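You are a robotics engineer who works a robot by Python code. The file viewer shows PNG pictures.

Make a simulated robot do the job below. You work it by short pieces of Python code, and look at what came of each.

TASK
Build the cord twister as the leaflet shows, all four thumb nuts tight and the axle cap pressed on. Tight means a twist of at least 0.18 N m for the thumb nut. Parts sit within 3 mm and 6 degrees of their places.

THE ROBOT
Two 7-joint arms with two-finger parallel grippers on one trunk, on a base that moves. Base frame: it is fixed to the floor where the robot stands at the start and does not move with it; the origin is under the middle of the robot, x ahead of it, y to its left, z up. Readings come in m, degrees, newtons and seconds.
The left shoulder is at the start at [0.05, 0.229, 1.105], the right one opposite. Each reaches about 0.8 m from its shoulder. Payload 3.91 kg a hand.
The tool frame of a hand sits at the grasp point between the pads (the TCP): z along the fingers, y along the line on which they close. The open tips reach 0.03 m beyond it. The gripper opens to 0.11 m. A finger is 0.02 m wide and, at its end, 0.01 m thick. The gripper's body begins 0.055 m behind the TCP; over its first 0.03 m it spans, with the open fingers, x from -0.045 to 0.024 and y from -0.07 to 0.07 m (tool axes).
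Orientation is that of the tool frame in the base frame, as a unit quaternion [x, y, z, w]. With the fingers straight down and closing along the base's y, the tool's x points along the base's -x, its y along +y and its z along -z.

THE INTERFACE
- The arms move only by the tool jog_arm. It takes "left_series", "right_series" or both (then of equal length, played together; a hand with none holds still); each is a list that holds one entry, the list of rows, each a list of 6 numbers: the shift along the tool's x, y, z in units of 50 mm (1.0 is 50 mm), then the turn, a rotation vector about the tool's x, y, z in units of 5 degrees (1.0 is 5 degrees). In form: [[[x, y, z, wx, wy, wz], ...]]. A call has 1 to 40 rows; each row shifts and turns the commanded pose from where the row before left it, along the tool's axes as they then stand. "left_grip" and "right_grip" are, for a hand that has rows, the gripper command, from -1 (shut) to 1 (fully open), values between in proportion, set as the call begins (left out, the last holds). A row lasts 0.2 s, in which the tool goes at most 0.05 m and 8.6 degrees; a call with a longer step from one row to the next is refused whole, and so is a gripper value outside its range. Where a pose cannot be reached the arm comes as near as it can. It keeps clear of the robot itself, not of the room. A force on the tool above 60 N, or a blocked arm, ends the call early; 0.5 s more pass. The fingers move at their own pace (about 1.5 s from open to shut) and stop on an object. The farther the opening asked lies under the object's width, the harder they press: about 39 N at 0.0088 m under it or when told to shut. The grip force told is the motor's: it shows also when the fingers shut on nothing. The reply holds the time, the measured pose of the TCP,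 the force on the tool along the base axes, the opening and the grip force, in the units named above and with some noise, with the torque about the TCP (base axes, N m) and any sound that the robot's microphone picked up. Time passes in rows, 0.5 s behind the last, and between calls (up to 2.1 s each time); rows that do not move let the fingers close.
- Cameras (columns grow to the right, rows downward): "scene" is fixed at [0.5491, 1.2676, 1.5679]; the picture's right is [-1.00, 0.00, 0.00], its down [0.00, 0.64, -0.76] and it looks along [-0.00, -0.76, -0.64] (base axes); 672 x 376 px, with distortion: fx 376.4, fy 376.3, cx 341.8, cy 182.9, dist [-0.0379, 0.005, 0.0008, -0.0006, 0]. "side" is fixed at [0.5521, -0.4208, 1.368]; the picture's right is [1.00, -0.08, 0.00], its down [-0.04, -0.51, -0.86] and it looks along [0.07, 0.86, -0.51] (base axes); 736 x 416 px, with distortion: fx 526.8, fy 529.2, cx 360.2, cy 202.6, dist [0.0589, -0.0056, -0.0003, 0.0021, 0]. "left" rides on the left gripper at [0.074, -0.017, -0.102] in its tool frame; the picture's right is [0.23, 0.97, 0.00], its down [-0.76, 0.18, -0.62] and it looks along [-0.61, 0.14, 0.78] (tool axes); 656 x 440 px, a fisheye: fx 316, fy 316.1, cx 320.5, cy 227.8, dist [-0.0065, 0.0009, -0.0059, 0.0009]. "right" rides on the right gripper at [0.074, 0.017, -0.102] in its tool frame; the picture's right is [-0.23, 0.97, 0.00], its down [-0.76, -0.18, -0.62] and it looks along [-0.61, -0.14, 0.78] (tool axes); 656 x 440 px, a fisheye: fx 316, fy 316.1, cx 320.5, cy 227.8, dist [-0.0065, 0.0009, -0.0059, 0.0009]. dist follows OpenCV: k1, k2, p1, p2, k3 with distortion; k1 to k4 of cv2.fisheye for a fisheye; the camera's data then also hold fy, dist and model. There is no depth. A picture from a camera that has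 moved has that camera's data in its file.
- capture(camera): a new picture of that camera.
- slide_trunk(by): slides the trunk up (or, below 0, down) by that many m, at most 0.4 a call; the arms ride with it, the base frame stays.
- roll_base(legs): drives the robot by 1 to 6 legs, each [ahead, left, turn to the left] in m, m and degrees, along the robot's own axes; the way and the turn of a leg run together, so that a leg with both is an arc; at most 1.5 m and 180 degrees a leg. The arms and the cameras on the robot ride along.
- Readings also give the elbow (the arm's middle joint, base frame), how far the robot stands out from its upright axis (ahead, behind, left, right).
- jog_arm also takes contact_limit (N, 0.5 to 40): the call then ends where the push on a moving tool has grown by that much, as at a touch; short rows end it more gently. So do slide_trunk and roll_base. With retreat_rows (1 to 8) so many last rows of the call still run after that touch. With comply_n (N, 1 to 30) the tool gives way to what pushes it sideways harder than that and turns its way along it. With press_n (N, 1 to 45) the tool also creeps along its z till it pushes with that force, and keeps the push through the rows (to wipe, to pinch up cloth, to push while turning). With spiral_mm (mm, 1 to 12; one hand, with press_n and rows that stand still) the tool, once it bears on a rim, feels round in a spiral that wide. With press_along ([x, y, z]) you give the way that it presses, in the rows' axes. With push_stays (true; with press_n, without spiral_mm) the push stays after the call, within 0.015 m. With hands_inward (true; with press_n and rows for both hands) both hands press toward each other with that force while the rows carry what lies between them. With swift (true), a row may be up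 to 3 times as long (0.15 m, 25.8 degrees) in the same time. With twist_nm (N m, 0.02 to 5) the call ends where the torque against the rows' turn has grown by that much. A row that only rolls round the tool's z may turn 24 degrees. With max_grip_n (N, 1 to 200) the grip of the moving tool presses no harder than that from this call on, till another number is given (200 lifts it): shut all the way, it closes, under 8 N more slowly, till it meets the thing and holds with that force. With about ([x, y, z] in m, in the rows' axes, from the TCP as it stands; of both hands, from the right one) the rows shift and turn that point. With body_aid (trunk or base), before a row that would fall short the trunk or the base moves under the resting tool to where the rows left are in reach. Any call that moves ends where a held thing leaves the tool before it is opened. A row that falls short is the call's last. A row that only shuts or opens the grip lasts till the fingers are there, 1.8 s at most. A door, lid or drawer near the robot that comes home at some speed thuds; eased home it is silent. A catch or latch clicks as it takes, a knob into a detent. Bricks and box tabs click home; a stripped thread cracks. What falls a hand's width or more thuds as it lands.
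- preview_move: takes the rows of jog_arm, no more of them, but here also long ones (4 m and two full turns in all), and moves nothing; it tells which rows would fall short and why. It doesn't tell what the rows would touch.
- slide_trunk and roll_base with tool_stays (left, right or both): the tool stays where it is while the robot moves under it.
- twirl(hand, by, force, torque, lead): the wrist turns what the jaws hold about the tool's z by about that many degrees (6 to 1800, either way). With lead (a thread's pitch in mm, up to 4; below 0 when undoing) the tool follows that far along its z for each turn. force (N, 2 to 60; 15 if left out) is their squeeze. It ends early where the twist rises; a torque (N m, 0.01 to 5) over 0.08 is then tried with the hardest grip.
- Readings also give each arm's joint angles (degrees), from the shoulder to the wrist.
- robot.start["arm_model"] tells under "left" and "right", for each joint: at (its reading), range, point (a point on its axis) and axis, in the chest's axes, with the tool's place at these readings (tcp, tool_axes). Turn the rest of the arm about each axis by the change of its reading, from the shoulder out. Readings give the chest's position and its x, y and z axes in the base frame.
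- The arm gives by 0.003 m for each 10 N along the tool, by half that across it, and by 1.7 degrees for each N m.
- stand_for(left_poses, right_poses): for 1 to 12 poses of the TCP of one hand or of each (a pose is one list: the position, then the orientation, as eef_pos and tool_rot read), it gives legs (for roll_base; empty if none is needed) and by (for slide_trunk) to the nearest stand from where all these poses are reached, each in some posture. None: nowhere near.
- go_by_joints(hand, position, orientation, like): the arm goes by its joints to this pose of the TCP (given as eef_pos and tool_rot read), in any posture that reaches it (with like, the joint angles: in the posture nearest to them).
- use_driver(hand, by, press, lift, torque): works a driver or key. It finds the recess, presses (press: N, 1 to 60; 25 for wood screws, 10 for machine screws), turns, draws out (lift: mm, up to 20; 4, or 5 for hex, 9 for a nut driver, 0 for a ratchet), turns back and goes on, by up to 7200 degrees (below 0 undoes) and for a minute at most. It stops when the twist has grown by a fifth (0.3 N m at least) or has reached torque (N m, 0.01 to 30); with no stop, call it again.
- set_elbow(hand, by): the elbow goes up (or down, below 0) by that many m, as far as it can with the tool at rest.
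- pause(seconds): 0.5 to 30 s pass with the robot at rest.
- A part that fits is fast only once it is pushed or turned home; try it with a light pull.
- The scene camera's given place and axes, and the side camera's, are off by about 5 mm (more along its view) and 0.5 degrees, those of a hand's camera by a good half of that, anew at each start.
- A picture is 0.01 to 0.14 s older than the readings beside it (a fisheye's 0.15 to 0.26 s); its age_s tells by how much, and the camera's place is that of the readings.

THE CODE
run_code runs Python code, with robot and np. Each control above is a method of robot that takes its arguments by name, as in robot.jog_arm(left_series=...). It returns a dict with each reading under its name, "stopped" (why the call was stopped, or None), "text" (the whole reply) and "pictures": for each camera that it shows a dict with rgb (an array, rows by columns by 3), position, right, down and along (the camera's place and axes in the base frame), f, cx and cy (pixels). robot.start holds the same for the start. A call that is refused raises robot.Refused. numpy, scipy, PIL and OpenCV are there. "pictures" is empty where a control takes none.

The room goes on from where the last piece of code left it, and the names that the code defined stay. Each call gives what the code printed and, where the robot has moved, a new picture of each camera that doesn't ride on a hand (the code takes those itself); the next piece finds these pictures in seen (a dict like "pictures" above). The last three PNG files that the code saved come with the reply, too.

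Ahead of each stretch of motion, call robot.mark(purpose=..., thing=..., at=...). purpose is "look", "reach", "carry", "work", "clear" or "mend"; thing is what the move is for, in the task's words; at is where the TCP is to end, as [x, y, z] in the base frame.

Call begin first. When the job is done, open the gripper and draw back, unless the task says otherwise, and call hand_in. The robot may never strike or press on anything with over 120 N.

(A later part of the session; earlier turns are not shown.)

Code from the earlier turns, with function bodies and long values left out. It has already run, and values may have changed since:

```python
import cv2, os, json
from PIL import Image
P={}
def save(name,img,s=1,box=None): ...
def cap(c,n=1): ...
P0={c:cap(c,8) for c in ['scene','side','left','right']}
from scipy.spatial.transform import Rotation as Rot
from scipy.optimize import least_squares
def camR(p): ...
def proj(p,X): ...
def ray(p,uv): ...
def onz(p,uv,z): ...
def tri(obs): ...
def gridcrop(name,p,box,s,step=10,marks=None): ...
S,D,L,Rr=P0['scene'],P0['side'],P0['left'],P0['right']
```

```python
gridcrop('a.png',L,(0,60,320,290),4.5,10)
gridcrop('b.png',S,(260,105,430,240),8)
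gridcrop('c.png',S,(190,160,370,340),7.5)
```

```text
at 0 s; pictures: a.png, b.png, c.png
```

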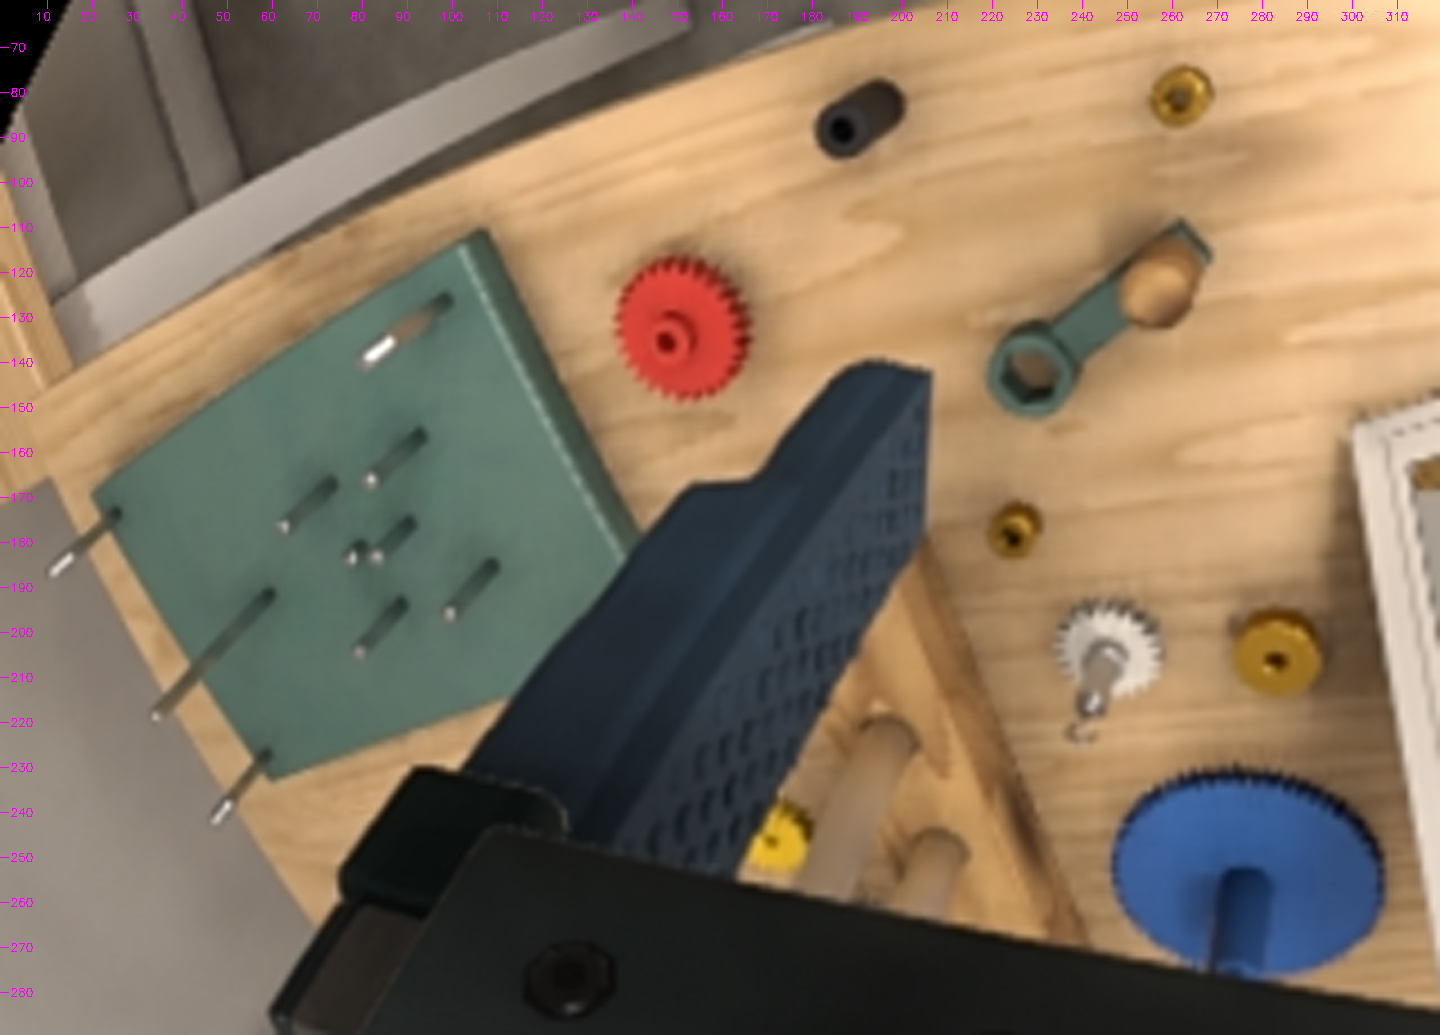

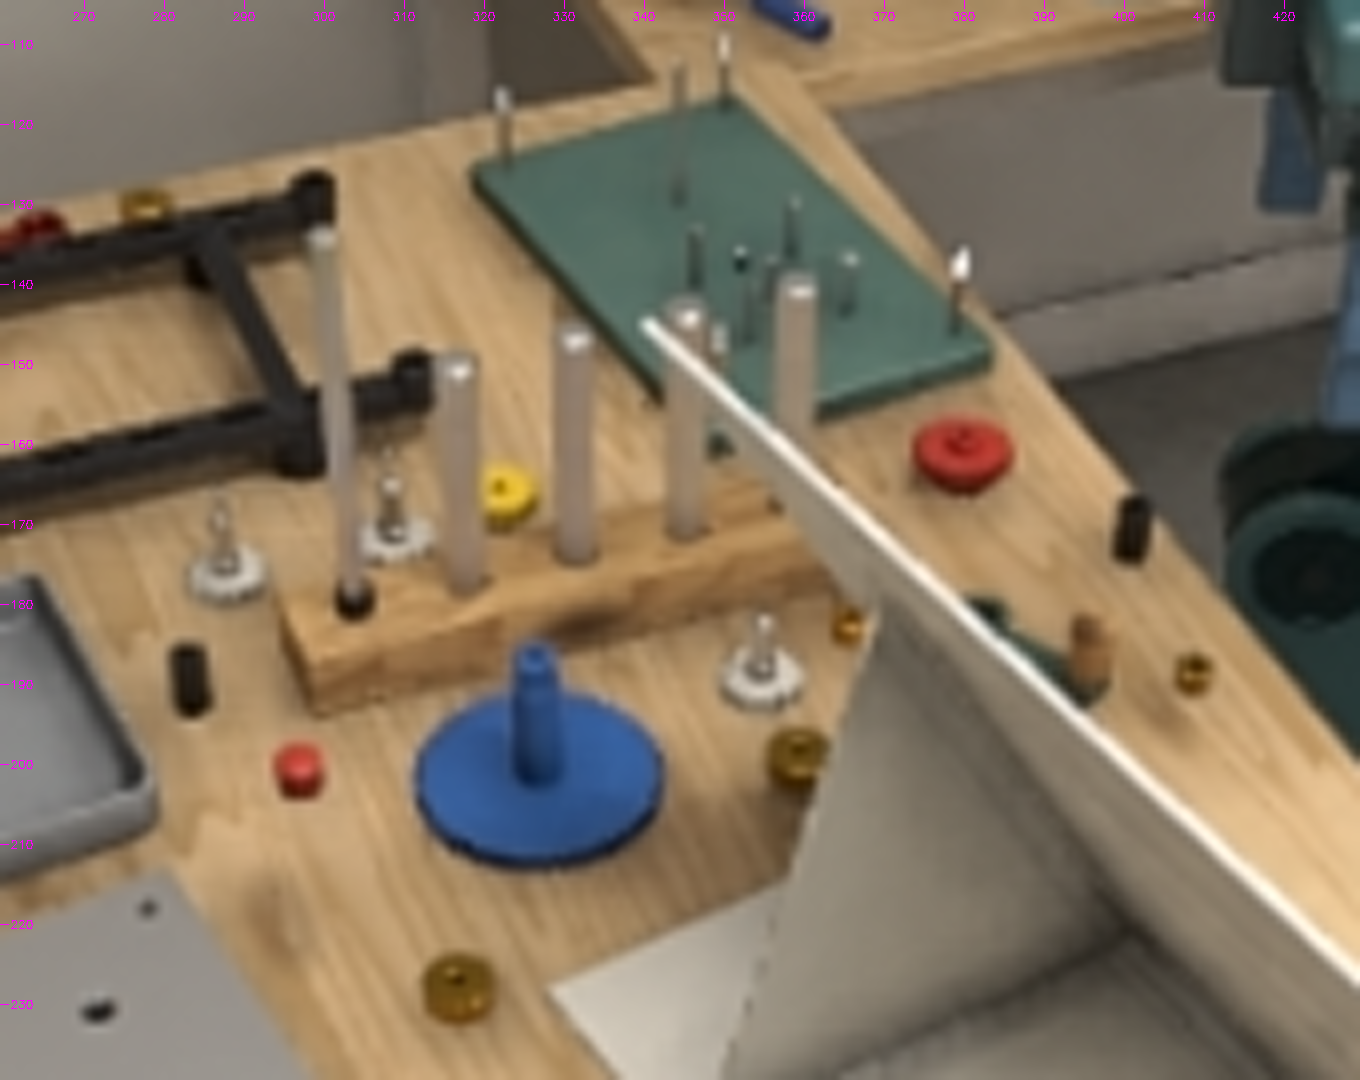

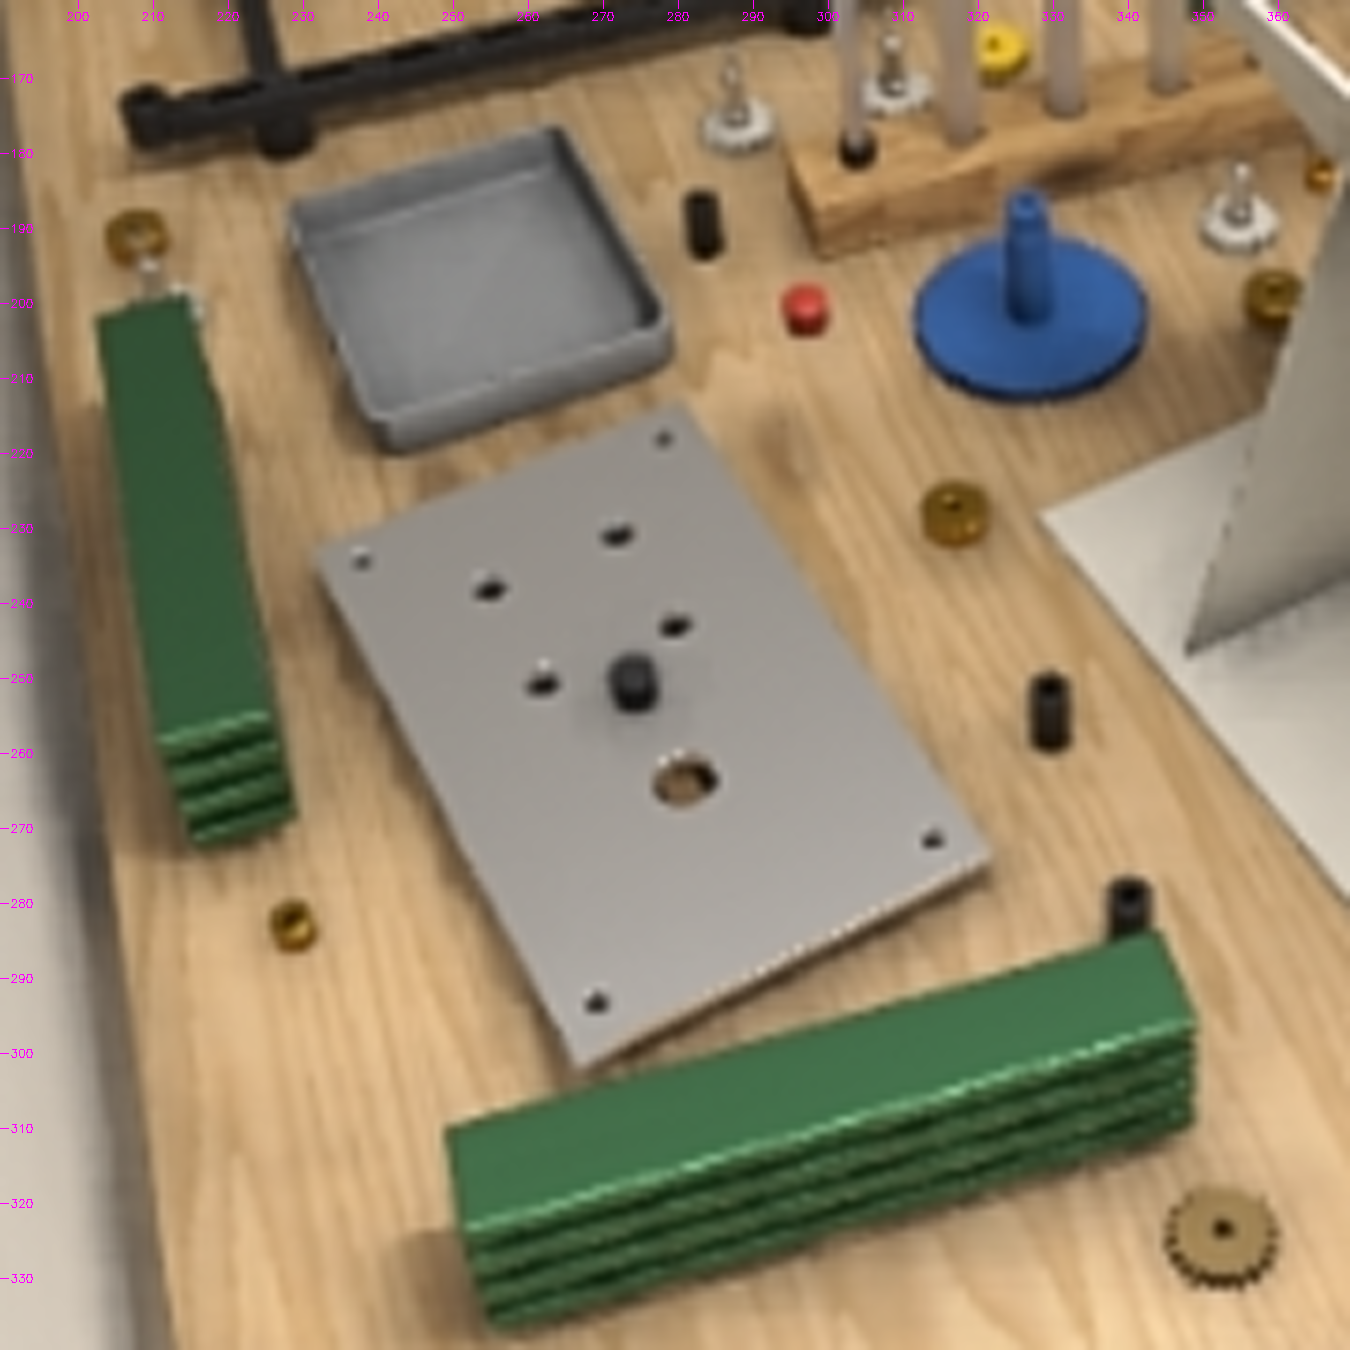

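```python
def cv_(o,s,d): return {k:np.array([o[0]+(v[0]+.5)/s-.5,o[1]+(v[1]+.5)/s-.5]) for k,v in d.items()}
oD=cv_((195,195),6,dict(At=(258,609),Ab=(274,745),Bt=(684,457),Bb=(690,583),Ct=(1128,990),Cb=(1122,1133),Dt=(633,1226),H1t=(448,689),H1b=(456,782),H2t=(628,620),H2b=(635,710),H3t=(717,736),H3b=(722,830),H4t=(531,814),H4b=(538,910),Mt=(583,738),Mb=(588,806),It=(634,846),Xt=(742,800),Xb=(754,1046),red=(320,519),yel=(1012,496),sp1=(108,411),co1=(107,298),crank=(363,333),co2=(529,335),nut1=(617,177),blue=(912,24),sp2=(1333,186),rod1=(570,59),g1=(647,205),g2=(1148,348),g3=(1355,295)))
oD.update(cv_((300,120),5,dict(rod5=(444,140),rod4=(324,340),rod3=(205,366),rod2=(81,396),pc3=(251,206),pc1=(535,388),pc2=(737,311),ph1=(542,332),ph2=(627,300),ph4=(555,260),ph3=(471,289),knob=(482,223),co4=(661,184),nut2=(274,367),nut3=(1178,531),sp3=(180,243),sp4=(119,169),g4=(1090,428))))
oD['nut4']=np.array([1005/2-.25,734/2-.25])
oR=cv_((310,0),4,dict(At=(685,256),Ab=(624,231),Bt=(827,559),Bb=(767,511),Ct=(312,888),Cb=(292,823),Dt=(100,655),Db=(93,599),H1t=(624,397),H1b=(586,372),H2t=(689,517),H2b=(651,488),H3t=(569,596),H3b=(536,563),H4t=(495,480),H4b=(465,452),Mt=(586,491),Mb=(562,470),It=(504,519),Xt=(406,717),Xb=(350,613),red=(842,233),yel=(828,697),sp1=(951,54),co1=(1075,35),crank=(1034,233),co2=(1022,360),nut1=(1155,415),nut2=(1254,642),blue=(1197,675),sp2=(1017,885),rod1=(1151,562),rod2=(1159,676),rod3=(1160,776),rod4=(1158,864),rod5=(1241,1058),nut4=(365,1102),pc1=(1170,835),ph1=(1217,836),ph2=(1222,888),ph4=(1275,841),ph3=(1273,787),g1=(1110,465),g2=(906,806),g3=(916,916)))
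oL=cv_((0,60),4.5,dict(At=(366,360),Ab=(445,301),Dt=(54,572),Db=(116,515),Ct=(216,818),Cb=(265,755),H1t=(370,480),H1b=(420,436),H4t=(284,525),H4b=(331,484),H2t=(450,612),H2b=(492,566),H3t=(359,652),H3b=(401,604),Mt=(376,556),Mb=(409,523),It=(351,557),Xt=(155,715),Xb=(268,595),red=(665,341),sp1=(842,130),co1=(1179,99),crank=(1029,375),co2=(1012,537),nut1=(1275,660),yel=(771,841),g1=(1092,705)))
oL['co3']=np.array([950/2-.25,111/2-.25])
oS=cv_((260,105),8,dict(At=(963,252),Ab=(955,330),Ct=(502,92),Cb=(506,163),Dt=(724,38),Db=(724,107),Xt=(680,62),Xb=(679,203),H1t=(850,257),H4t=(795,200),H3t=(697,230),It=(741,250),red=(964,437),yel=(499,486),sp1=(1136,502),co1=(1195,665),rod1=(801,285),rod2=(688,313),rod3=(574,337),rod4=(456,366),rod5=(320,236),blue=(535,657),sp2=(187,653),nut1=(800,747),nut2=(457,978),nut4=(146,200),g1=(764,622),g2=(391,485),g3=(221,517)))
oS.update(cv_((190,160),7.5,dict(pc1=(664,438),pc2=(362,561),pc3=(933,839),ph1=(617,535),ph2=(490,589),ph3=(675,626),ph4=(543,683),knob=(633,670),co4=(292,915),sp3=(1050,686),sp4=(1129,893),nut3=(135,230),g4=(150,265))))
oS['co3']=np.array([180+1107/4-.4,100+571/4-.4])
OBS={'scene':oS,'side':oD,'left':oL,'right':oR}
names=sorted({k for o in OBS.values() for k in o if sum(k in q for q in OBS.values())>=2})
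def corr(p,v):
    # v: rotvec (camera axes) and shift (camera axes)
    q=dict(p); M=camR(p); M2=Rot.from_rotvec(v[:3]).as_matrix().T@M
    q['right'],q['down'],q['along']=M2; q['position']=np.asarray(p['position'])+v[3:6]@M; return q
X0=np.array([tri([(P0[c],OBS[c][n]) for c in OBS if n in OBS[c]])[0] for n in names])
cs=list(OBS)
sig={'scene':[.005]*3+[.004,.004,.008],'side':[.005]*3+[.004,.004,.008],'left':[.003]*3+[.002]*3,'right':[.003]*3+[.002]*3}
def res(x):
    r=[]; X=x[24:].reshape(-1,3)
    for i,c in enumerate(cs):
        q=corr(P0[c],x[6*i:6*i+6]); idx=[j for j,n in enumerate(names) if n in OBS[c]]
        r.append(((proj(q,X[idx])-np.array([OBS[c][names[j]] for j in idx]))/0.35).ravel()); r.append(x[6*i:6*i+6]/sig[c])
    G=dict(zip(names,X))
    for k in ['A','B','C','D','H1','H2','H3','H4','M','X']: r.append((G[k+'t'][:2]-G[k+'b'][:2])/0.0005)
    for grp,s in [(['At','Bt','Ct','Dt'],.0007),([k+'b' for k in ['A','B','C','D','H1','H2','H3','H4','M','X']],.0007),(['co1','co2','co3','co4'],.0007),(['sp1','sp2','sp3','sp4'],.0007),(['nut1','nut2','nut3','nut4'],.0007),(['g1','g2','g3','g4'],.001),(['H1t','H2t','H3t','H4t'],.0005)]:
        z=np.array([G[k][2] for k in grp]); r.append((z-z.mean())/s)
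    return np.concatenate(r)
sol=least_squares(res,np.r_[np.zeros(24),X0.ravel()],loss='soft_l1',x_scale=1e-3)
CORR={c:sol.x[6*i:6*i+6] for i,c in enumerate(cs)}
G=dict(zip(names,sol.x[24:].reshape(-1,3)))
print(CORR, np.sqrt(np.mean(sol.fun**2)))
PC={c:corr(P0[c],CORR[c]) for c in cs}
for n in names: print(n,G[n],[np.round(proj(PC[c],G[n])-OBS[c][n],1).tolist() for c in cs if n in OBS[c]])
```

```text
{'scene': array([-0.0065, -0.0023, -0.0002,  0.0016,  0.0046,  0.0074]), 'side': array([ 0.0008, -0.0004, -0.0033, -0.0026,  0.0009,  0.0007]), 'left': array([0.007 , 0.0007, 0.0033, 0.0005, 0.0028, 0.0002]), 'right': array([-0.0007,  0.0097,  0.0014, -0.0012,  0.    , -0.0002])} 0.6334804751469145
Ab [0.4167 0.1895 0.8084] [[-0.1, 0.2], [0.3, -0.5], [0.1, -0.0], [-0.1, -0.2]]
At [0.4168 0.19   0.8499] [[-0.3, 0.0], [-0.0, 0.7], [-0.2, 0.3], [0.1, -0.3]]
Bb [0.5204 0.2427 0.8082] [[0.1, -0.1], [0.0, -0.1]]
Bt [0.5204 0.2429 0.85  ] [[-0.0, 0.1], [-0.1, 0.0]]
Cb [0.616  0.0542 0.809 ] [[0.1, 0.3], [0.3, -1.1], [0.3, -0.3], [-0.2, -0.3]]
Ct [0.616  0.0547 0.8493] [[0.2, -0.1], [-0.1, 0.4], [-0.3, 0.5], [0.1, 0.1]]
Db [0.513  0.0011 0.8088] [[0.1, 0.0], [0.1, -0.2], [0.2, -0.1]]
Dt [0.5127 0.0015 0.8496] [[0.2, -0.7], [0.2, 1.1], [-0.6, 0.4], [0.3, -0.2]]
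H1b [0.4629 0.1728 0.8081] [[0.1, -0.4], [0.0, -0.2], [0.0, -0.0]]
H1t [0.4629 0.1732 0.8369] [[-0.1, -0.1], [-0.1, 0.2], [0.0, 0.1], [-0.1, -0.0]]
H2b [0.5065 0.1952 0.8084] [[0.0, -0.5], [0.1, -0.3], [0.0, -0.1]]
H2t [0.5061 0.1957 0.8366] [[-0.1, 0.0], [-0.1, 0.2], [-0.2, 0.2]]
H3b [0.5285 0.1513 0.8083] [[0.0, -0.5], [0.1, -0.3], [0.0, 0.0]]
H3t [0.5284 0.1521 0.8369] [[-0.0, -0.0], [-0.1, 0.1], [0.0, -0.2], [-0.2, 0.4]]
H4b [0.4851 0.1288 0.8081] [[0.0, -0.5], [0.0, -0.4], [0.0, 0.0]]
H4t [0.4848 0.1294 0.8366] [[-0.1, 0.2], [-0.3, 0.3], [-0.2, 0.4], [0.0, 0.2]]
It [0.5076 0.1384 0.816 ] [[0.2, 0.3], [-0.1, 0.2], [-0.1, -0.0], [0.3, 0.3]]
Mb [0.4958 0.1621 0.8083] [[0.1, -0.5], [0.1, -0.1], [-0.1, -0.1]]
Mt [0.4957 0.1623 0.829 ] [[-0.0, 0.1], [-0.1, 0.1], [-0.0, 0.0]]
Xb [0.5356 0.0841 0.8085] [[-0.0, -0.3], [0.0, -0.7], [0.4, -0.4], [-0.1, -0.1]]
Xt [0.5352 0.0847 0.8807] [[0.0, 0.2], [-0.2, 0.1], [0.1, 0.2], [-0.2, 0.4]]
blue [0.5908 0.4556 0.8536] [[-0.3, 0.1], [-0.7, 0.3], [0.2, 0.3]]
co1 [0.3403 0.3996 0.7999] [[0.0, 0.0], [0.2, 0.1], [-0.1, -0.0], [0.1, -0.2]]
co2 [0.471  0.3699 0.8   ] [[0.4, 0.2], [-0.1, -0.1], [0.5, -0.1]]
co3 [0.2451 0.6179 0.7999] [[0.0, -0.0], [0.0, 0.0]]
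co4 [0.8173 0.7376 0.8   ] [[0.1, 0.0], [0.1, -0.0]]
crank [0.42   0.3714 0.8019] [[-0.3, 0.4], [0.0, 0.3], [0.1, -0.1]]
g1 [0.5062 0.4017 0.8246] [[-0.0, -0.1], [-0.3, 0.0], [0.2, 0.2], [-0.3, 0.0]]
g2 [0.6525 0.3171 0.8243] [[-0.1, -0.0], [-0.1, -0.0], [-0.0, 0.0]]
g3 [0.7171 0.3382 0.8247] [[0.1, 0.1], [0.1, 0.0], [0.0, -0.0]]
g4 [0.932  0.456  0.8243] [[-0.2, -0.1], [-0.1, 0.0]]
knob [0.7166 0.6566 0.8229] [[0.0, 0.0], [0.0, -0.0]]
nut1 [0.4941 0.4503 0.8039] [[-0.1, 0.2], [-0.5, 0.0], [0.0, 0.1], [-0.2, 0.1]]
nut2 [0.6142 0.5646 0.8037] [[0.2, 0.1], [-0.1, -0.0], [-0.1, 0.3]]
nut3 [0.9547 0.4118 0.8035] [[-0.2, -0.2], [-0.1, -0.0]]
nut4 [0.7834 0.0737 0.8037] [[-0.1, -0.1], [-0.1, 0.1], [0.1, 0.0]]
pc1 [0.7233 0.5333 0.8069] [[0.1, -0.0], [0.2, -0.1], [0.0, -0.1]]
pc2 [0.823  0.594  0.8069] [[0.1, 0.0], [0.1, -0.0]]
pc3 [0.6138 0.7136 0.8072] [[0.1, 0.0], [0.1, -0.0]]
ph1 [0.7339 0.5814 0.8066] [[0.2, 0.0], [0.2, 0.0], [0.1, -0.0]]
ph2 [0.7757 0.6069 0.807 ] [[-0.1, -0.0], [-0.0, 0.1], [0.1, 0.0]]
ph3 [0.7082 0.6237 0.8067] [[0.1, -0.0], [0.2, -0.1], [-0.0, -0.1]]
ph4 [0.7503 0.6487 0.8067] [[0.0, -0.0], [0.1, -0.0], [0.1, -0.1]]
red [0.4193 0.2698 0.8139] [[0.0, -0.5], [-0.2, 0.1], [0.2, 0.2], [-0.1, -0.0]]
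rod1 [0.4928 0.3236 0.9245] [[-0.2, -0.2], [0.2, -0.0], [0.0, -0.3]]
rod2 [0.5353 0.3413 0.9235] [[-0.2, -0.1], [0.1, -0.3], [-0.2, -0.2]]
rod3 [0.5772 0.3573 0.9237] [[-0.2, 0.0], [-0.1, -0.1], [-0.1, -0.0]]
rod4 [0.6193 0.3742 0.923 ] [[-0.1, -0.0], [0.0, -0.3], [-0.2, -0.2]]
rod5 [0.6613 0.3901 0.9891] [[0.3, 0.1], [0.1, 0.1], [0.1, 0.1]]
sp1 [0.3549 0.3203 0.816 ] [[-0.0, 0.3], [-0.1, 0.1], [-0.1, -0.1], [0.2, 0.3]]
sp2 [0.7229 0.4096 0.8159] [[0.2, 0.1], [-0.0, 0.1], [0.1, 0.3]]
sp3 [0.5776 0.6587 0.8164] [[-0.0, 0.1], [-0.0, 0.1]]
sp4 [0.551  0.7407 0.816 ] [[-0.0, -0.0], [-0.0, -0.0]]
yel [0.6109 0.2854 0.798 ] [[0.1, 0.2], [0.1, -0.1], [-0.1, -0.4], [0.1, 0.2]]
at 0 s; pictures: none, as the robot has not moved
```

```python
S,D,L,Rr=PC['scene'],PC['side'],PC['left'],PC['right']
gridcrop('a.png',S,(350,0,630,270),5,20)
gridcrop('b.png',D,(0,0,280,330),4,20)
def ortho(p,z,xr,yr,res=0.001):
    xs=np.arange(xr[1],xr[0],-res); ys=np.arange(yr[1],yr[0],-res)
    XX,YY=np.meshgrid(xs,ys,indexing='ij')
    uv=proj(p,np.stack([XX,YY,np.full_like(XX,z)],-1)).astype(np.float32)
    return cv2.remap(p['rgb'],uv[...,0],uv[...,1],cv2.INTER_CUBIC)
im=ortho(S,0.79,(0.0,1.2),(-0.3,1.1))
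for x in np.arange(0,1.2,.1): cv2.putText(im,'%.1f'%x,(0,int((1.2-x)*1000)),0,.5,(255,0,255),1); cv2.line(im,(0,int((1.2-x)*1000)),(1400,int((1.2-x)*1000)),(255,0,255),1)
for y in np.arange(-.3,1.1,.1): cv2.putText(im,'%.1f'%y,(int((1.1-y)*1000),12),0,.5,(255,0,255),1); cv2.line(im,(int((1.1-y)*1000),0),(int((1.1-y)*1000),1200),(255,0,255),1)
save('c.png',im)
```

```text
at 0 s; pictures: a.png, b.png, c.png
```

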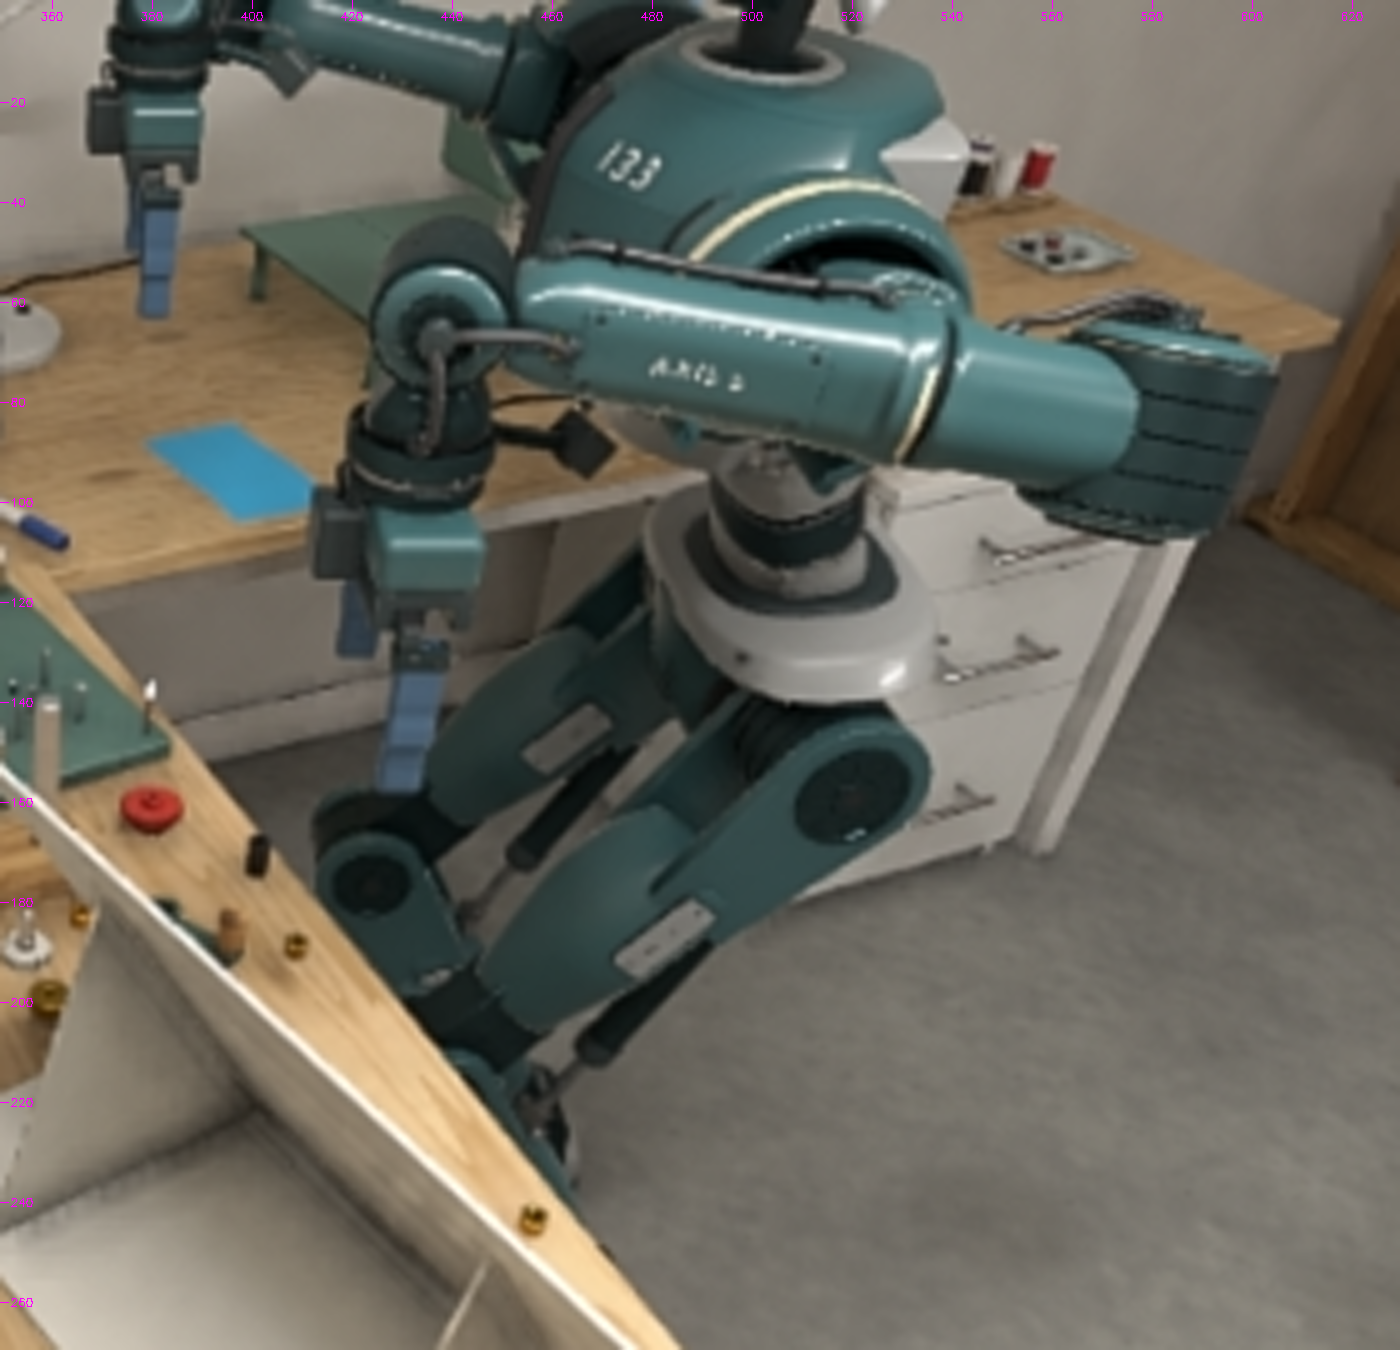

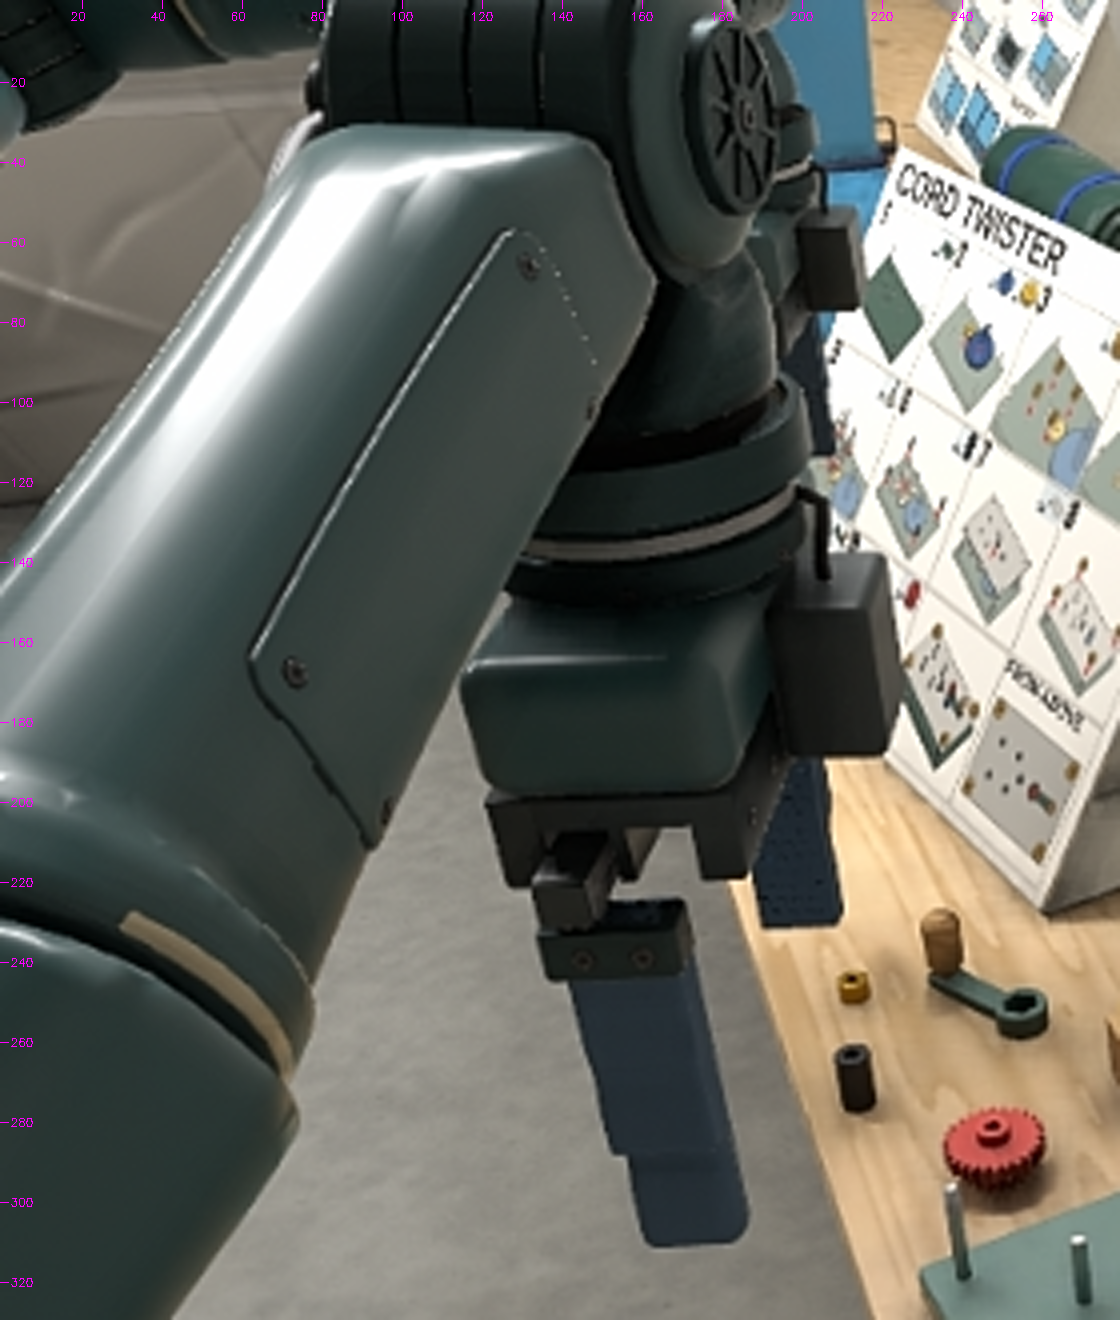

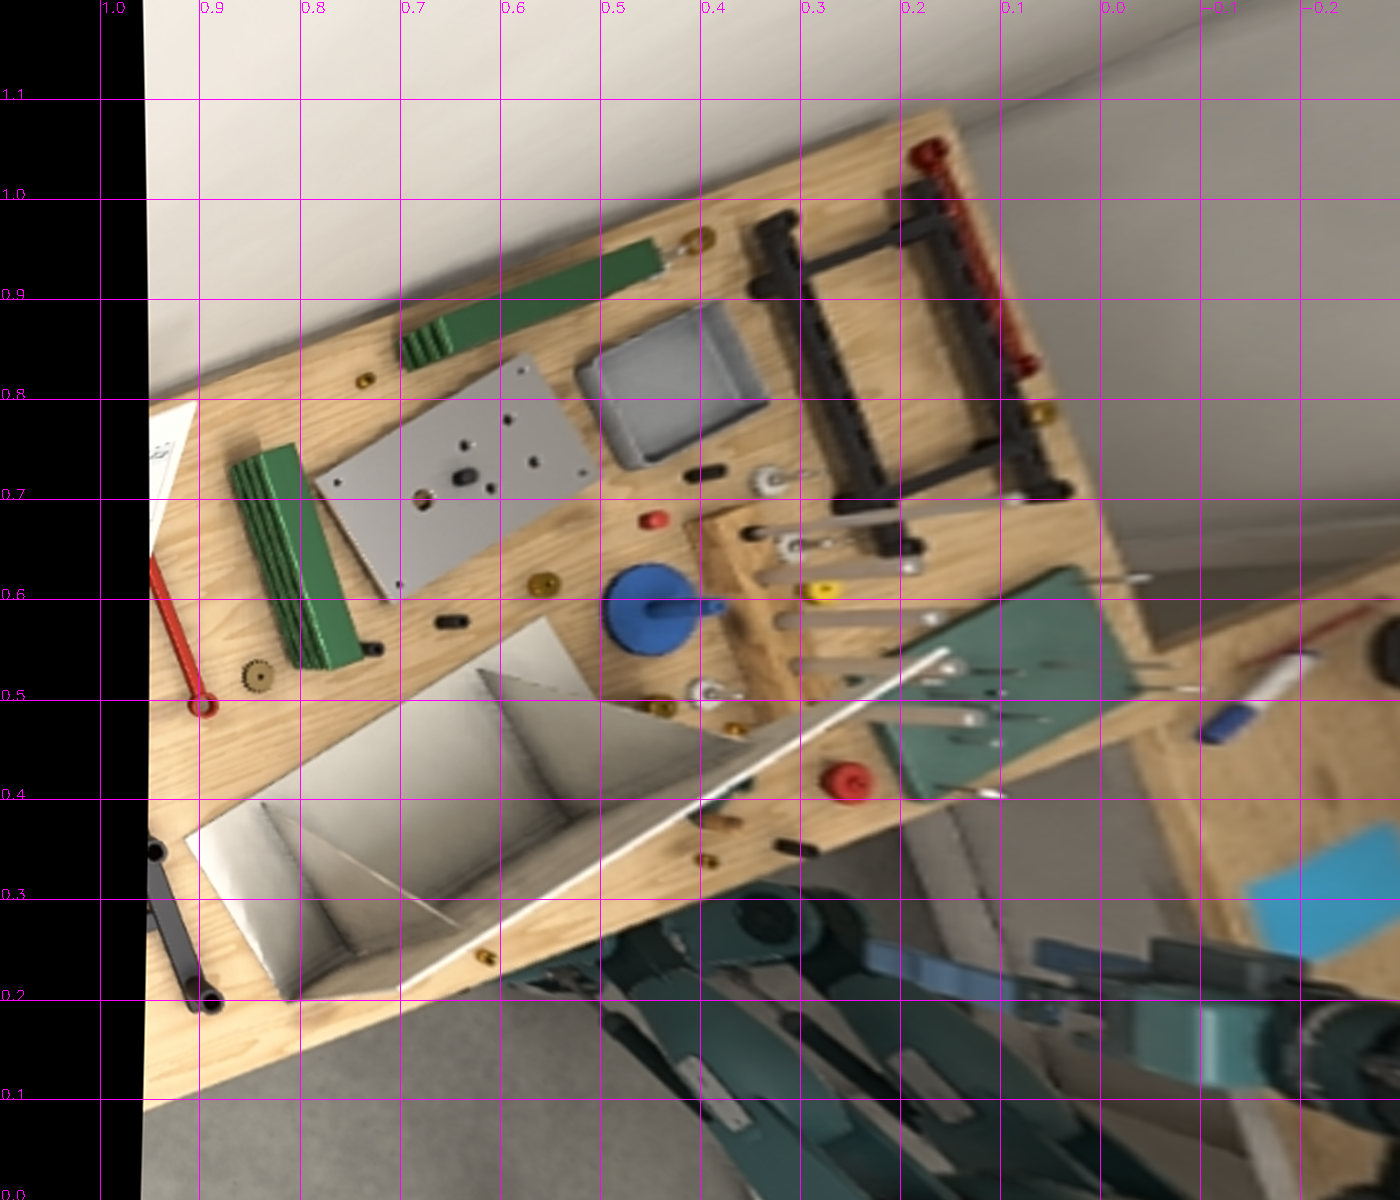

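```python
ZT=0.790
e1=onz(S,(350+45/5,0+585/5),ZT); e2=onz(S,(350+682/5,1349/5),ZT); e3=onz(D,(195+308/6,195+1325/6),ZT); e4=onz(D,(195,195+420/6),ZT)
print(e1,e2,e3,e4, np.degrees(np.arctan2(e1[0]-e2[0],e2[1]-e1[1])))
print('leaflet top right',tri([(S,(260+645/8-.5,105+322/8-.5)),(D,(190+783/6-.5,25+350/6-.5))]))
print('leaflet top left',tri([(S,(180+1188/4-.5,100+682/4-.5)),(D,(190+212/6-.5,25+68/6-.5))]))
print('leaflet bottom right',onz(D,(195+398/6,195+200/6),ZT),'bl',onz(S,(180+1262/4,100+850/4),ZT),'back',onz(S,(180+597/4,100+515/4),ZT),onz(S,(180+1013/4,100+1028/4),ZT))
print('cap',tri([(S,(260+299/8-.5,105+762/8-.5)),(D,(300+456/5-.5,120+497/5-.5))]))
print('crank knob',tri([(S,(260+1086/8-.5,105+622/8-.5)),(D,(195+240/6-.5,195+203/6-.5)),(L,(1158/4.5-.5,60+292/4.5-.5)),(Rr,(310+1138/4-.5,160/4-.5))]))
print('slats1',tri([(S,(190+97/7.5-.5,160+318/7.5-.5)),(D,(300+1044/5-.5,120+294/5-.5))]),tri([(S,(190+187/7.5-.5,160+296/7.5-.5)),(D,(300+983/5-.5,120+312/5-.5))]),tri([(S,(190+160/7.5-.5,160+742/7.5-.5)),(D,(300+758/5-.5,120+104/5-.5))]),tri([(S,(190+268/7.5-.5,160+714/7.5-.5)),(D,(300+700/5-.5,120+119/5-.5))]))
print('slats2',tri([(S,(190+1156/7.5-.5,160+930/7.5-.5)),(D,(300+88/5-.5,120+62/5-.5))]))
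for nm,uv in dict(kneeR=(350+372/5,885/5),hipL=(350+850/5,797/5),pelvfront=(350+645/5,530/5)).items():
    d=ray(S,uv); 
    for y in (-0.05,0.0,0.1,0.17): print(nm,y,S['position']+d*(y-S['position'][1])/d[1])
def qdown(yaw,tilt=0):
    # yaw 0: tool x = -base x ; tilt>0: fingers point forward (along yaw)
    return Rot.from_euler('z',yaw,degrees=True)*Rot.from_euler('y',-tilt,degrees=True)*Rot.from_quat([0,1,0,0])
def pose7(p,R): return [float(v) for v in list(p)+list(R.as_quat())]
for n in ['nut3','g4','co4','knob','nut4','co3']:
    for t in (0,30,45):
        p=G[n]+[0,0,0.02]
        r=robot.stand_for(left_poses=[pose7(p,qdown(22,t))])
        print(n,t,r.get('text') if isinstance(r,dict) else r)
```

```text
[ 0.4767 -0.0376  0.79  ] [0.1866 0.6991 0.79  ] [0.4409 0.0318 0.79  ] [0.3159 0.3522 0.79  ] 21.497646134260613
leaflet top right (array([0.5497, 0.5378, 1.0556]), [[0.1, -0.0], [0.2, -0.0]])
leaflet top left (array([0.3274, 0.8955, 1.0572]), [[0.4, -0.1], [0.3, 0.1]])
leaflet bottom right [0.4231 0.4617 0.79  ] bl [0.1998 0.8164 0.79  ] back [0.5811 0.5588 0.79  ] [0.3595 0.9157 0.79  ]
cap (array([0.6789, 0.456 , 0.8036]), [[-0.2, -0.0], [-0.3, 0.1]])
crank knob (array([0.3831, 0.4056, 0.8272]), [[0.8, -0.0], [0.4, 0.8], [-0.2, 2.2], [0.2, -0.3]])
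slats1 (array([0.9287, 0.5162, 0.8527]), [[-0.0, -0.0], [-0.0, 0.0]]) (array([0.8993, 0.5037, 0.8521]), [[-0.2, -0.1], [-0.2, 0.1]]) (array([0.8542, 0.7107, 0.8536]), [[0.1, 0.0], [0.1, -0.0]]) (array([0.8237, 0.6985, 0.8524]), [[-0.1, -0.0], [-0.1, 0.0]])
slats2 (array([0.5404, 0.7809, 0.8549]), [[1.2, -0.0], [1.1, -0.0]])
kneeR -0.05 [ 0.1696 -0.05    0.4698]
kneeR 0.0 [0.184  0.     0.5112]
kneeR 0.1 [0.2127 0.1    0.5941]
kneeR 0.17 [0.2329 0.17   0.6521]
hipL -0.05 [-0.2405 -0.05    0.5696]
hipL 0.0 [-0.2105  0.      0.6072]
hipL 0.1 [-0.1506  0.1     0.6825]
hipL 0.17 [-0.1087  0.17    0.7352]
pelvfront -0.05 [ 0.004  -0.05    0.8328]
pelvfront 0.0 [0.0247 0.     0.8604]
pelvfront 0.1 [0.066  0.1    0.9157]
pelvfront 0.17 [0.0949 0.17   0.9544]
nut3 0 legs: [[0.9, -0.225, 0.0]]
by: 0.0
nut3 30 legs: [[0.225, 0.15, 0.0], [0.0, 0.0, -60.0]]
by: -0.2
nut3 45 legs: [[0.15, 0.15, 0.0], [0.0, 0.0, -60.0]]
by: -0.1
g4 0 legs: [[0.9, -0.225, 0.0]]
by: 0.0
g4 30 legs: [[0.15, 0.225, 0.0], [0.0, 0.0, -60.0]]
by: -0.1
g4 45 legs: [[0.15, 0.15, 0.0], [0.0, 0.0, -60.0]]
by: 0.0
co4 0 legs: [[0.075, 0.525, 0.0], [0.0, 0.0, -60.0]]
by: -0.2
co4 30 legs: [[0.075, 0.45, 0.0], [0.0, 0.0, -60.0]]
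by: 0.0
co4 45 legs: [[0.15, 0.225, 0.0], [0.0, 0.0, -30.0]]
by: -0.2
knob 0 legs: [[0.15, 0.225, 0.0], [0.0, 0.0, -15.0]]
by: 0.0
knob 30 legs: [[0.15, 0.225, 0.0]]
by: 0.0
knob 45 legs: [[0.15, 0.15, 0.0]]
by: 0.0
nut4 0 legs: [[0.15, 0.0, 0.0], [0.0, 0.0, -30.0]]
by: -0.1
nut4 30 legs: [[0.15, 0.0, 0.0], [0.0, 0.0, -15.0]]
by: 0.0
nut4 45 legs: [[0.15, 0.0, 0.0], [0.0, 0.0, -15.0]]
by: 0.0
co3 0 legs: []
by: 0.0
co3 30 legs: []
by: 0.0
co3 45 legs: []
by: 0.0
at 0 s; pictures: scene, side
```

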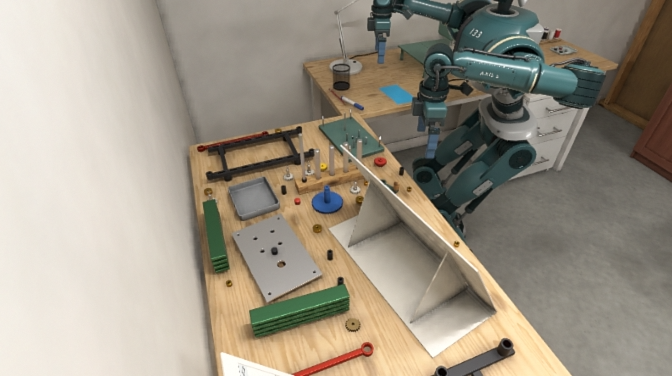

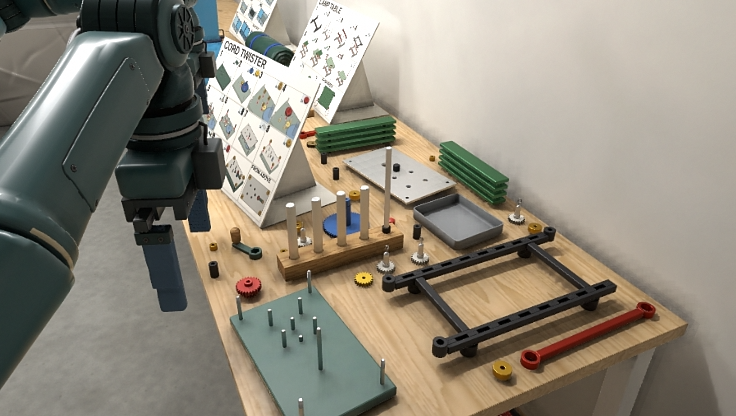

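```python
AM=robot.start['arm_model']
def rodr(k,a):
    K=np.array([[0,-k[2],k[1]],[k[2],0,-k[0]],[-k[1],k[0],0]]); return np.eye(3)+np.sin(a)*K+(1-np.cos(a))*K@K
ARM={h:dict(at=np.array(AM[h]['at']),pt=np.array(AM[h]['point']),ax=np.array(AM[h]['axis'])/np.linalg.norm(AM[h]['axis'],axis=1)[:,None],rg=np.array(AM[h]['range']),tcp=np.array(AM[h]['tcp']),R=Rot.from_matrix(np.array(AM[h]['tool_axes']).T).as_matrix()) for h in AM}
def fk(h,q):
    a=ARM[h]; Rm=np.eye(3); t=np.zeros(3); pts=[]; axs=[]
    for i in range(7):
        p=Rm@a['pt'][i]+t; k=Rm@a['ax'][i]; pts.append(p); axs.append(k)
        Q=rodr(k,np.radians(q[i]-a['at'][i])); Rm=Q@Rm; t=Q@(t-p)+p
    return Rm@a['tcp']+t,Rm@a['R'],np.array(pts),np.array(axs)
for h in ARM:
    p,Rm,pts,axs=fk(h,np.zeros(7)); print(h,p,Rm,pts,axs,sep='\n')
for e in (2,10,20,30,40,60,90,120,144):
    p,Rm,pts,axs=fk('left',[0,0,0,e,0,0,0]); print(e,np.linalg.norm(pts[5]-pts[1]))
r=robot.preview_move(left_series=[[[-0.5,0,0,0,0,0]]*20]); print(r['text'] if isinstance(r,dict) else r)
for i in range(5):
    r=robot.capture(camera='left'); print(r.keys(), r['pictures']['left']['position'], r['pictures']['left']['along'])
print(r['text'])
print([m for m in dir(robot) if not m.startswith('_')])
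```

```text
left
[ 0.05   0.229 -0.8  ]
[[-1.     -0.0001 -0.0001]
 [-0.0001  1.      0.0001]
 [ 0.0001  0.0001 -1.    ]]
[[ 0.05    0.1646  0.    ]
 [ 0.05    0.229   0.    ]
 [ 0.05    0.2289 -0.093 ]
 [ 0.07    0.229  -0.31  ]
 [ 0.05    0.229  -0.406 ]
 [ 0.0499  0.229  -0.61  ]
 [ 0.05    0.229  -0.665 ]]
[[ 0.     -1.      0.    ]
 [ 1.      0.     -0.    ]
 [ 0.     -0.      1.    ]
 [ 0.0001 -1.     -0.0001]
 [-0.     -0.0001  1.    ]
 [ 0.0001 -1.     -0.0001]
 [ 0.0001 -0.0001  1.    ]]
right
[ 0.05   -0.2291 -0.8   ]
[[-1.     -0.0001  0.0001]
 [-0.0001  1.     -0.0001]
 [-0.0001 -0.0001 -1.    ]]
[[ 0.05   -0.1646  0.    ]
 [ 0.05   -0.229   0.    ]
 [ 0.05   -0.229  -0.093 ]
 [ 0.07   -0.229  -0.31  ]
 [ 0.05   -0.229  -0.4059]
 [ 0.05   -0.2289 -0.61  ]
 [ 0.0499 -0.229  -0.665 ]]
[[ 0.     -1.      0.    ]
 [-1.      0.     -0.0001]
 [ 0.     -0.     -1.    ]
 [-0.     -1.      0.0001]
 [-0.     -0.0001 -1.    ]
 [ 0.0001 -1.      0.    ]
 [ 0.0001 -0.0001 -1.    ]]
2 0.610561820571151
10 0.6111231223463901
20 0.6076400666425976
30 0.5995337769320804
40 0.5868659996248982
60 0.5482659982803437
90 0.45965084762351466
120 0.3397395748421712
144 0.22674020972139294
left hand would fall short: row 11, 12, 13, 14, 15, 16, 17, 18, 19, 20 (row 11: joint 1, 2 at its end (1 is at the shoulder); short by 0.017 m and 0.0 degrees; no clear posture reaches the last pose from here; it does with the base 0.3 m ahead and 0.0 to the left; with body_aid the robot looks for a place from which the rows are in reach)
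dict_keys(['stopped', 'text', 'taken', 'pictures']) [0.2568 0.4439 1.1389] [ 0.6088  0.1424 -0.7804]
dict_keys(['stopped', 'text', 'taken', 'pictures']) [0.2568 0.4439 1.1389] [ 0.6088  0.1424 -0.7804]
dict_keys(['stopped', 'text', 'taken', 'pictures']) [0.2568 0.4439 1.1389] [ 0.6088  0.1424 -0.7804]
dict_keys(['stopped', 'text', 'taken', 'pictures']) [0.2568 0.4439 1.1389] [ 0.6088  0.1424 -0.7804]
dict_keys(['stopped', 'text', 'taken', 'pictures']) [0.2568 0.4439 1.1389] [ 0.6088  0.1424 -0.7804]
taken
['Refused', 'start']
at 0 s; pictures: scene, side
```

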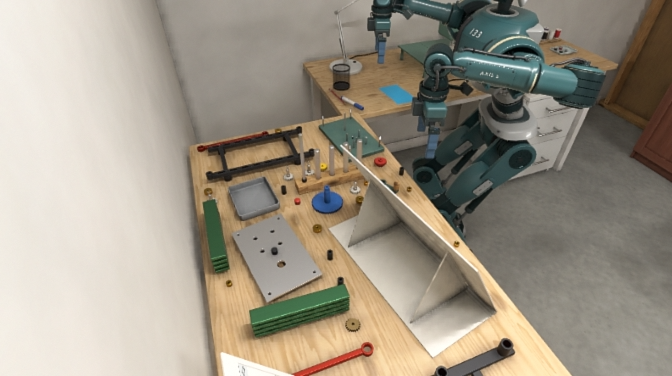

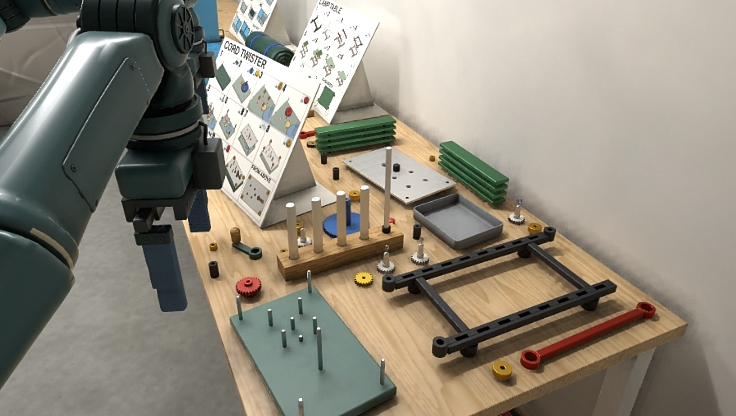

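```python
def hand_boxes(h,w):
    sy=-0.017 if h=='left' else 0.017
    B=[]
    for s in (1,-1):
        for (x,z0,z1,t) in [(0.010,0.003,0.030,0.010),(0.012,-0.045,0.003,0.017),(0.015,-0.058,-0.045,0.017)]:
            y=sorted([s*w/2,s*(w/2+t)]); B.append(([-x,y[0],z0],[x,y[1],z1]))
    B.append(([-0.024,-0.052,-0.075],[0.024,0.052,-0.055]))
    B.append(([-0.027,-0.056,-0.112],[0.027,0.056,-0.075]))
    B.append(([-0.046,-0.022,-0.112],[-0.024,0.022,-0.070]))
    B.append(([-0.041,-0.041,-0.16],[0.041,0.041,-0.112]))
    B.append(([0.066,sy-0.022,-0.138],[0.112,sy+0.022,-0.094]))
    B.append(([0.03,sy-0.012,-0.138],[0.07,sy+0.012,-0.118]))
    return [(np.array(a,float),np.array(b,float)) for a,b in B]
def drawboxes(im,p,box,s,T,Rm,B,col=(0,255,0)):
    for a,b in B:
        c=np.array([[x,y,z] for x in (a[0],b[0]) for y in (a[1],b[1]) for z in (a[2],b[2])])@Rm.T+T
        for i in range(8):
            for j in range(i):
                if bin(i^j).count('1')==1:
                    uv=(proj(p,np.linspace(c[i],c[j],8))-box[:2]+.5)*s-.5
                    cv2.polylines(im,[uv.astype(np.int32)],False,col,1,cv2.LINE_AA)
R0=Rot.from_quat([0,1,0,0]).as_matrix()
box=np.array((90,60,260,330)); im=gridcrop(None,D,box,4.5,20); drawboxes(im,D,box,4.5,np.array(robot.start['right_eef_pos']),R0,hand_boxes('right',.11)); save('a.png',im)
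box=np.array((355,0,490,170)); im=gridcrop(None,S,box,7,20); drawboxes(im,S,box,7,np.array(robot.start['left_eef_pos']),R0,hand_boxes('left',.11));drawboxes(im,S,box,7,np.array(robot.start['right_eef_pos']),R0,hand_boxes('right',.11)); save('b.png',im)
box=np.array((0,0,656,440)); im=gridcrop(None,L,box,2,40); drawboxes(im,L,box,2,np.array(robot.start['left_eef_pos']),R0,hand_boxes('left',.11)[:7]); save('c.png',im)
```

```text
at 0 s; pictures: a.png, b.png, c.png
```

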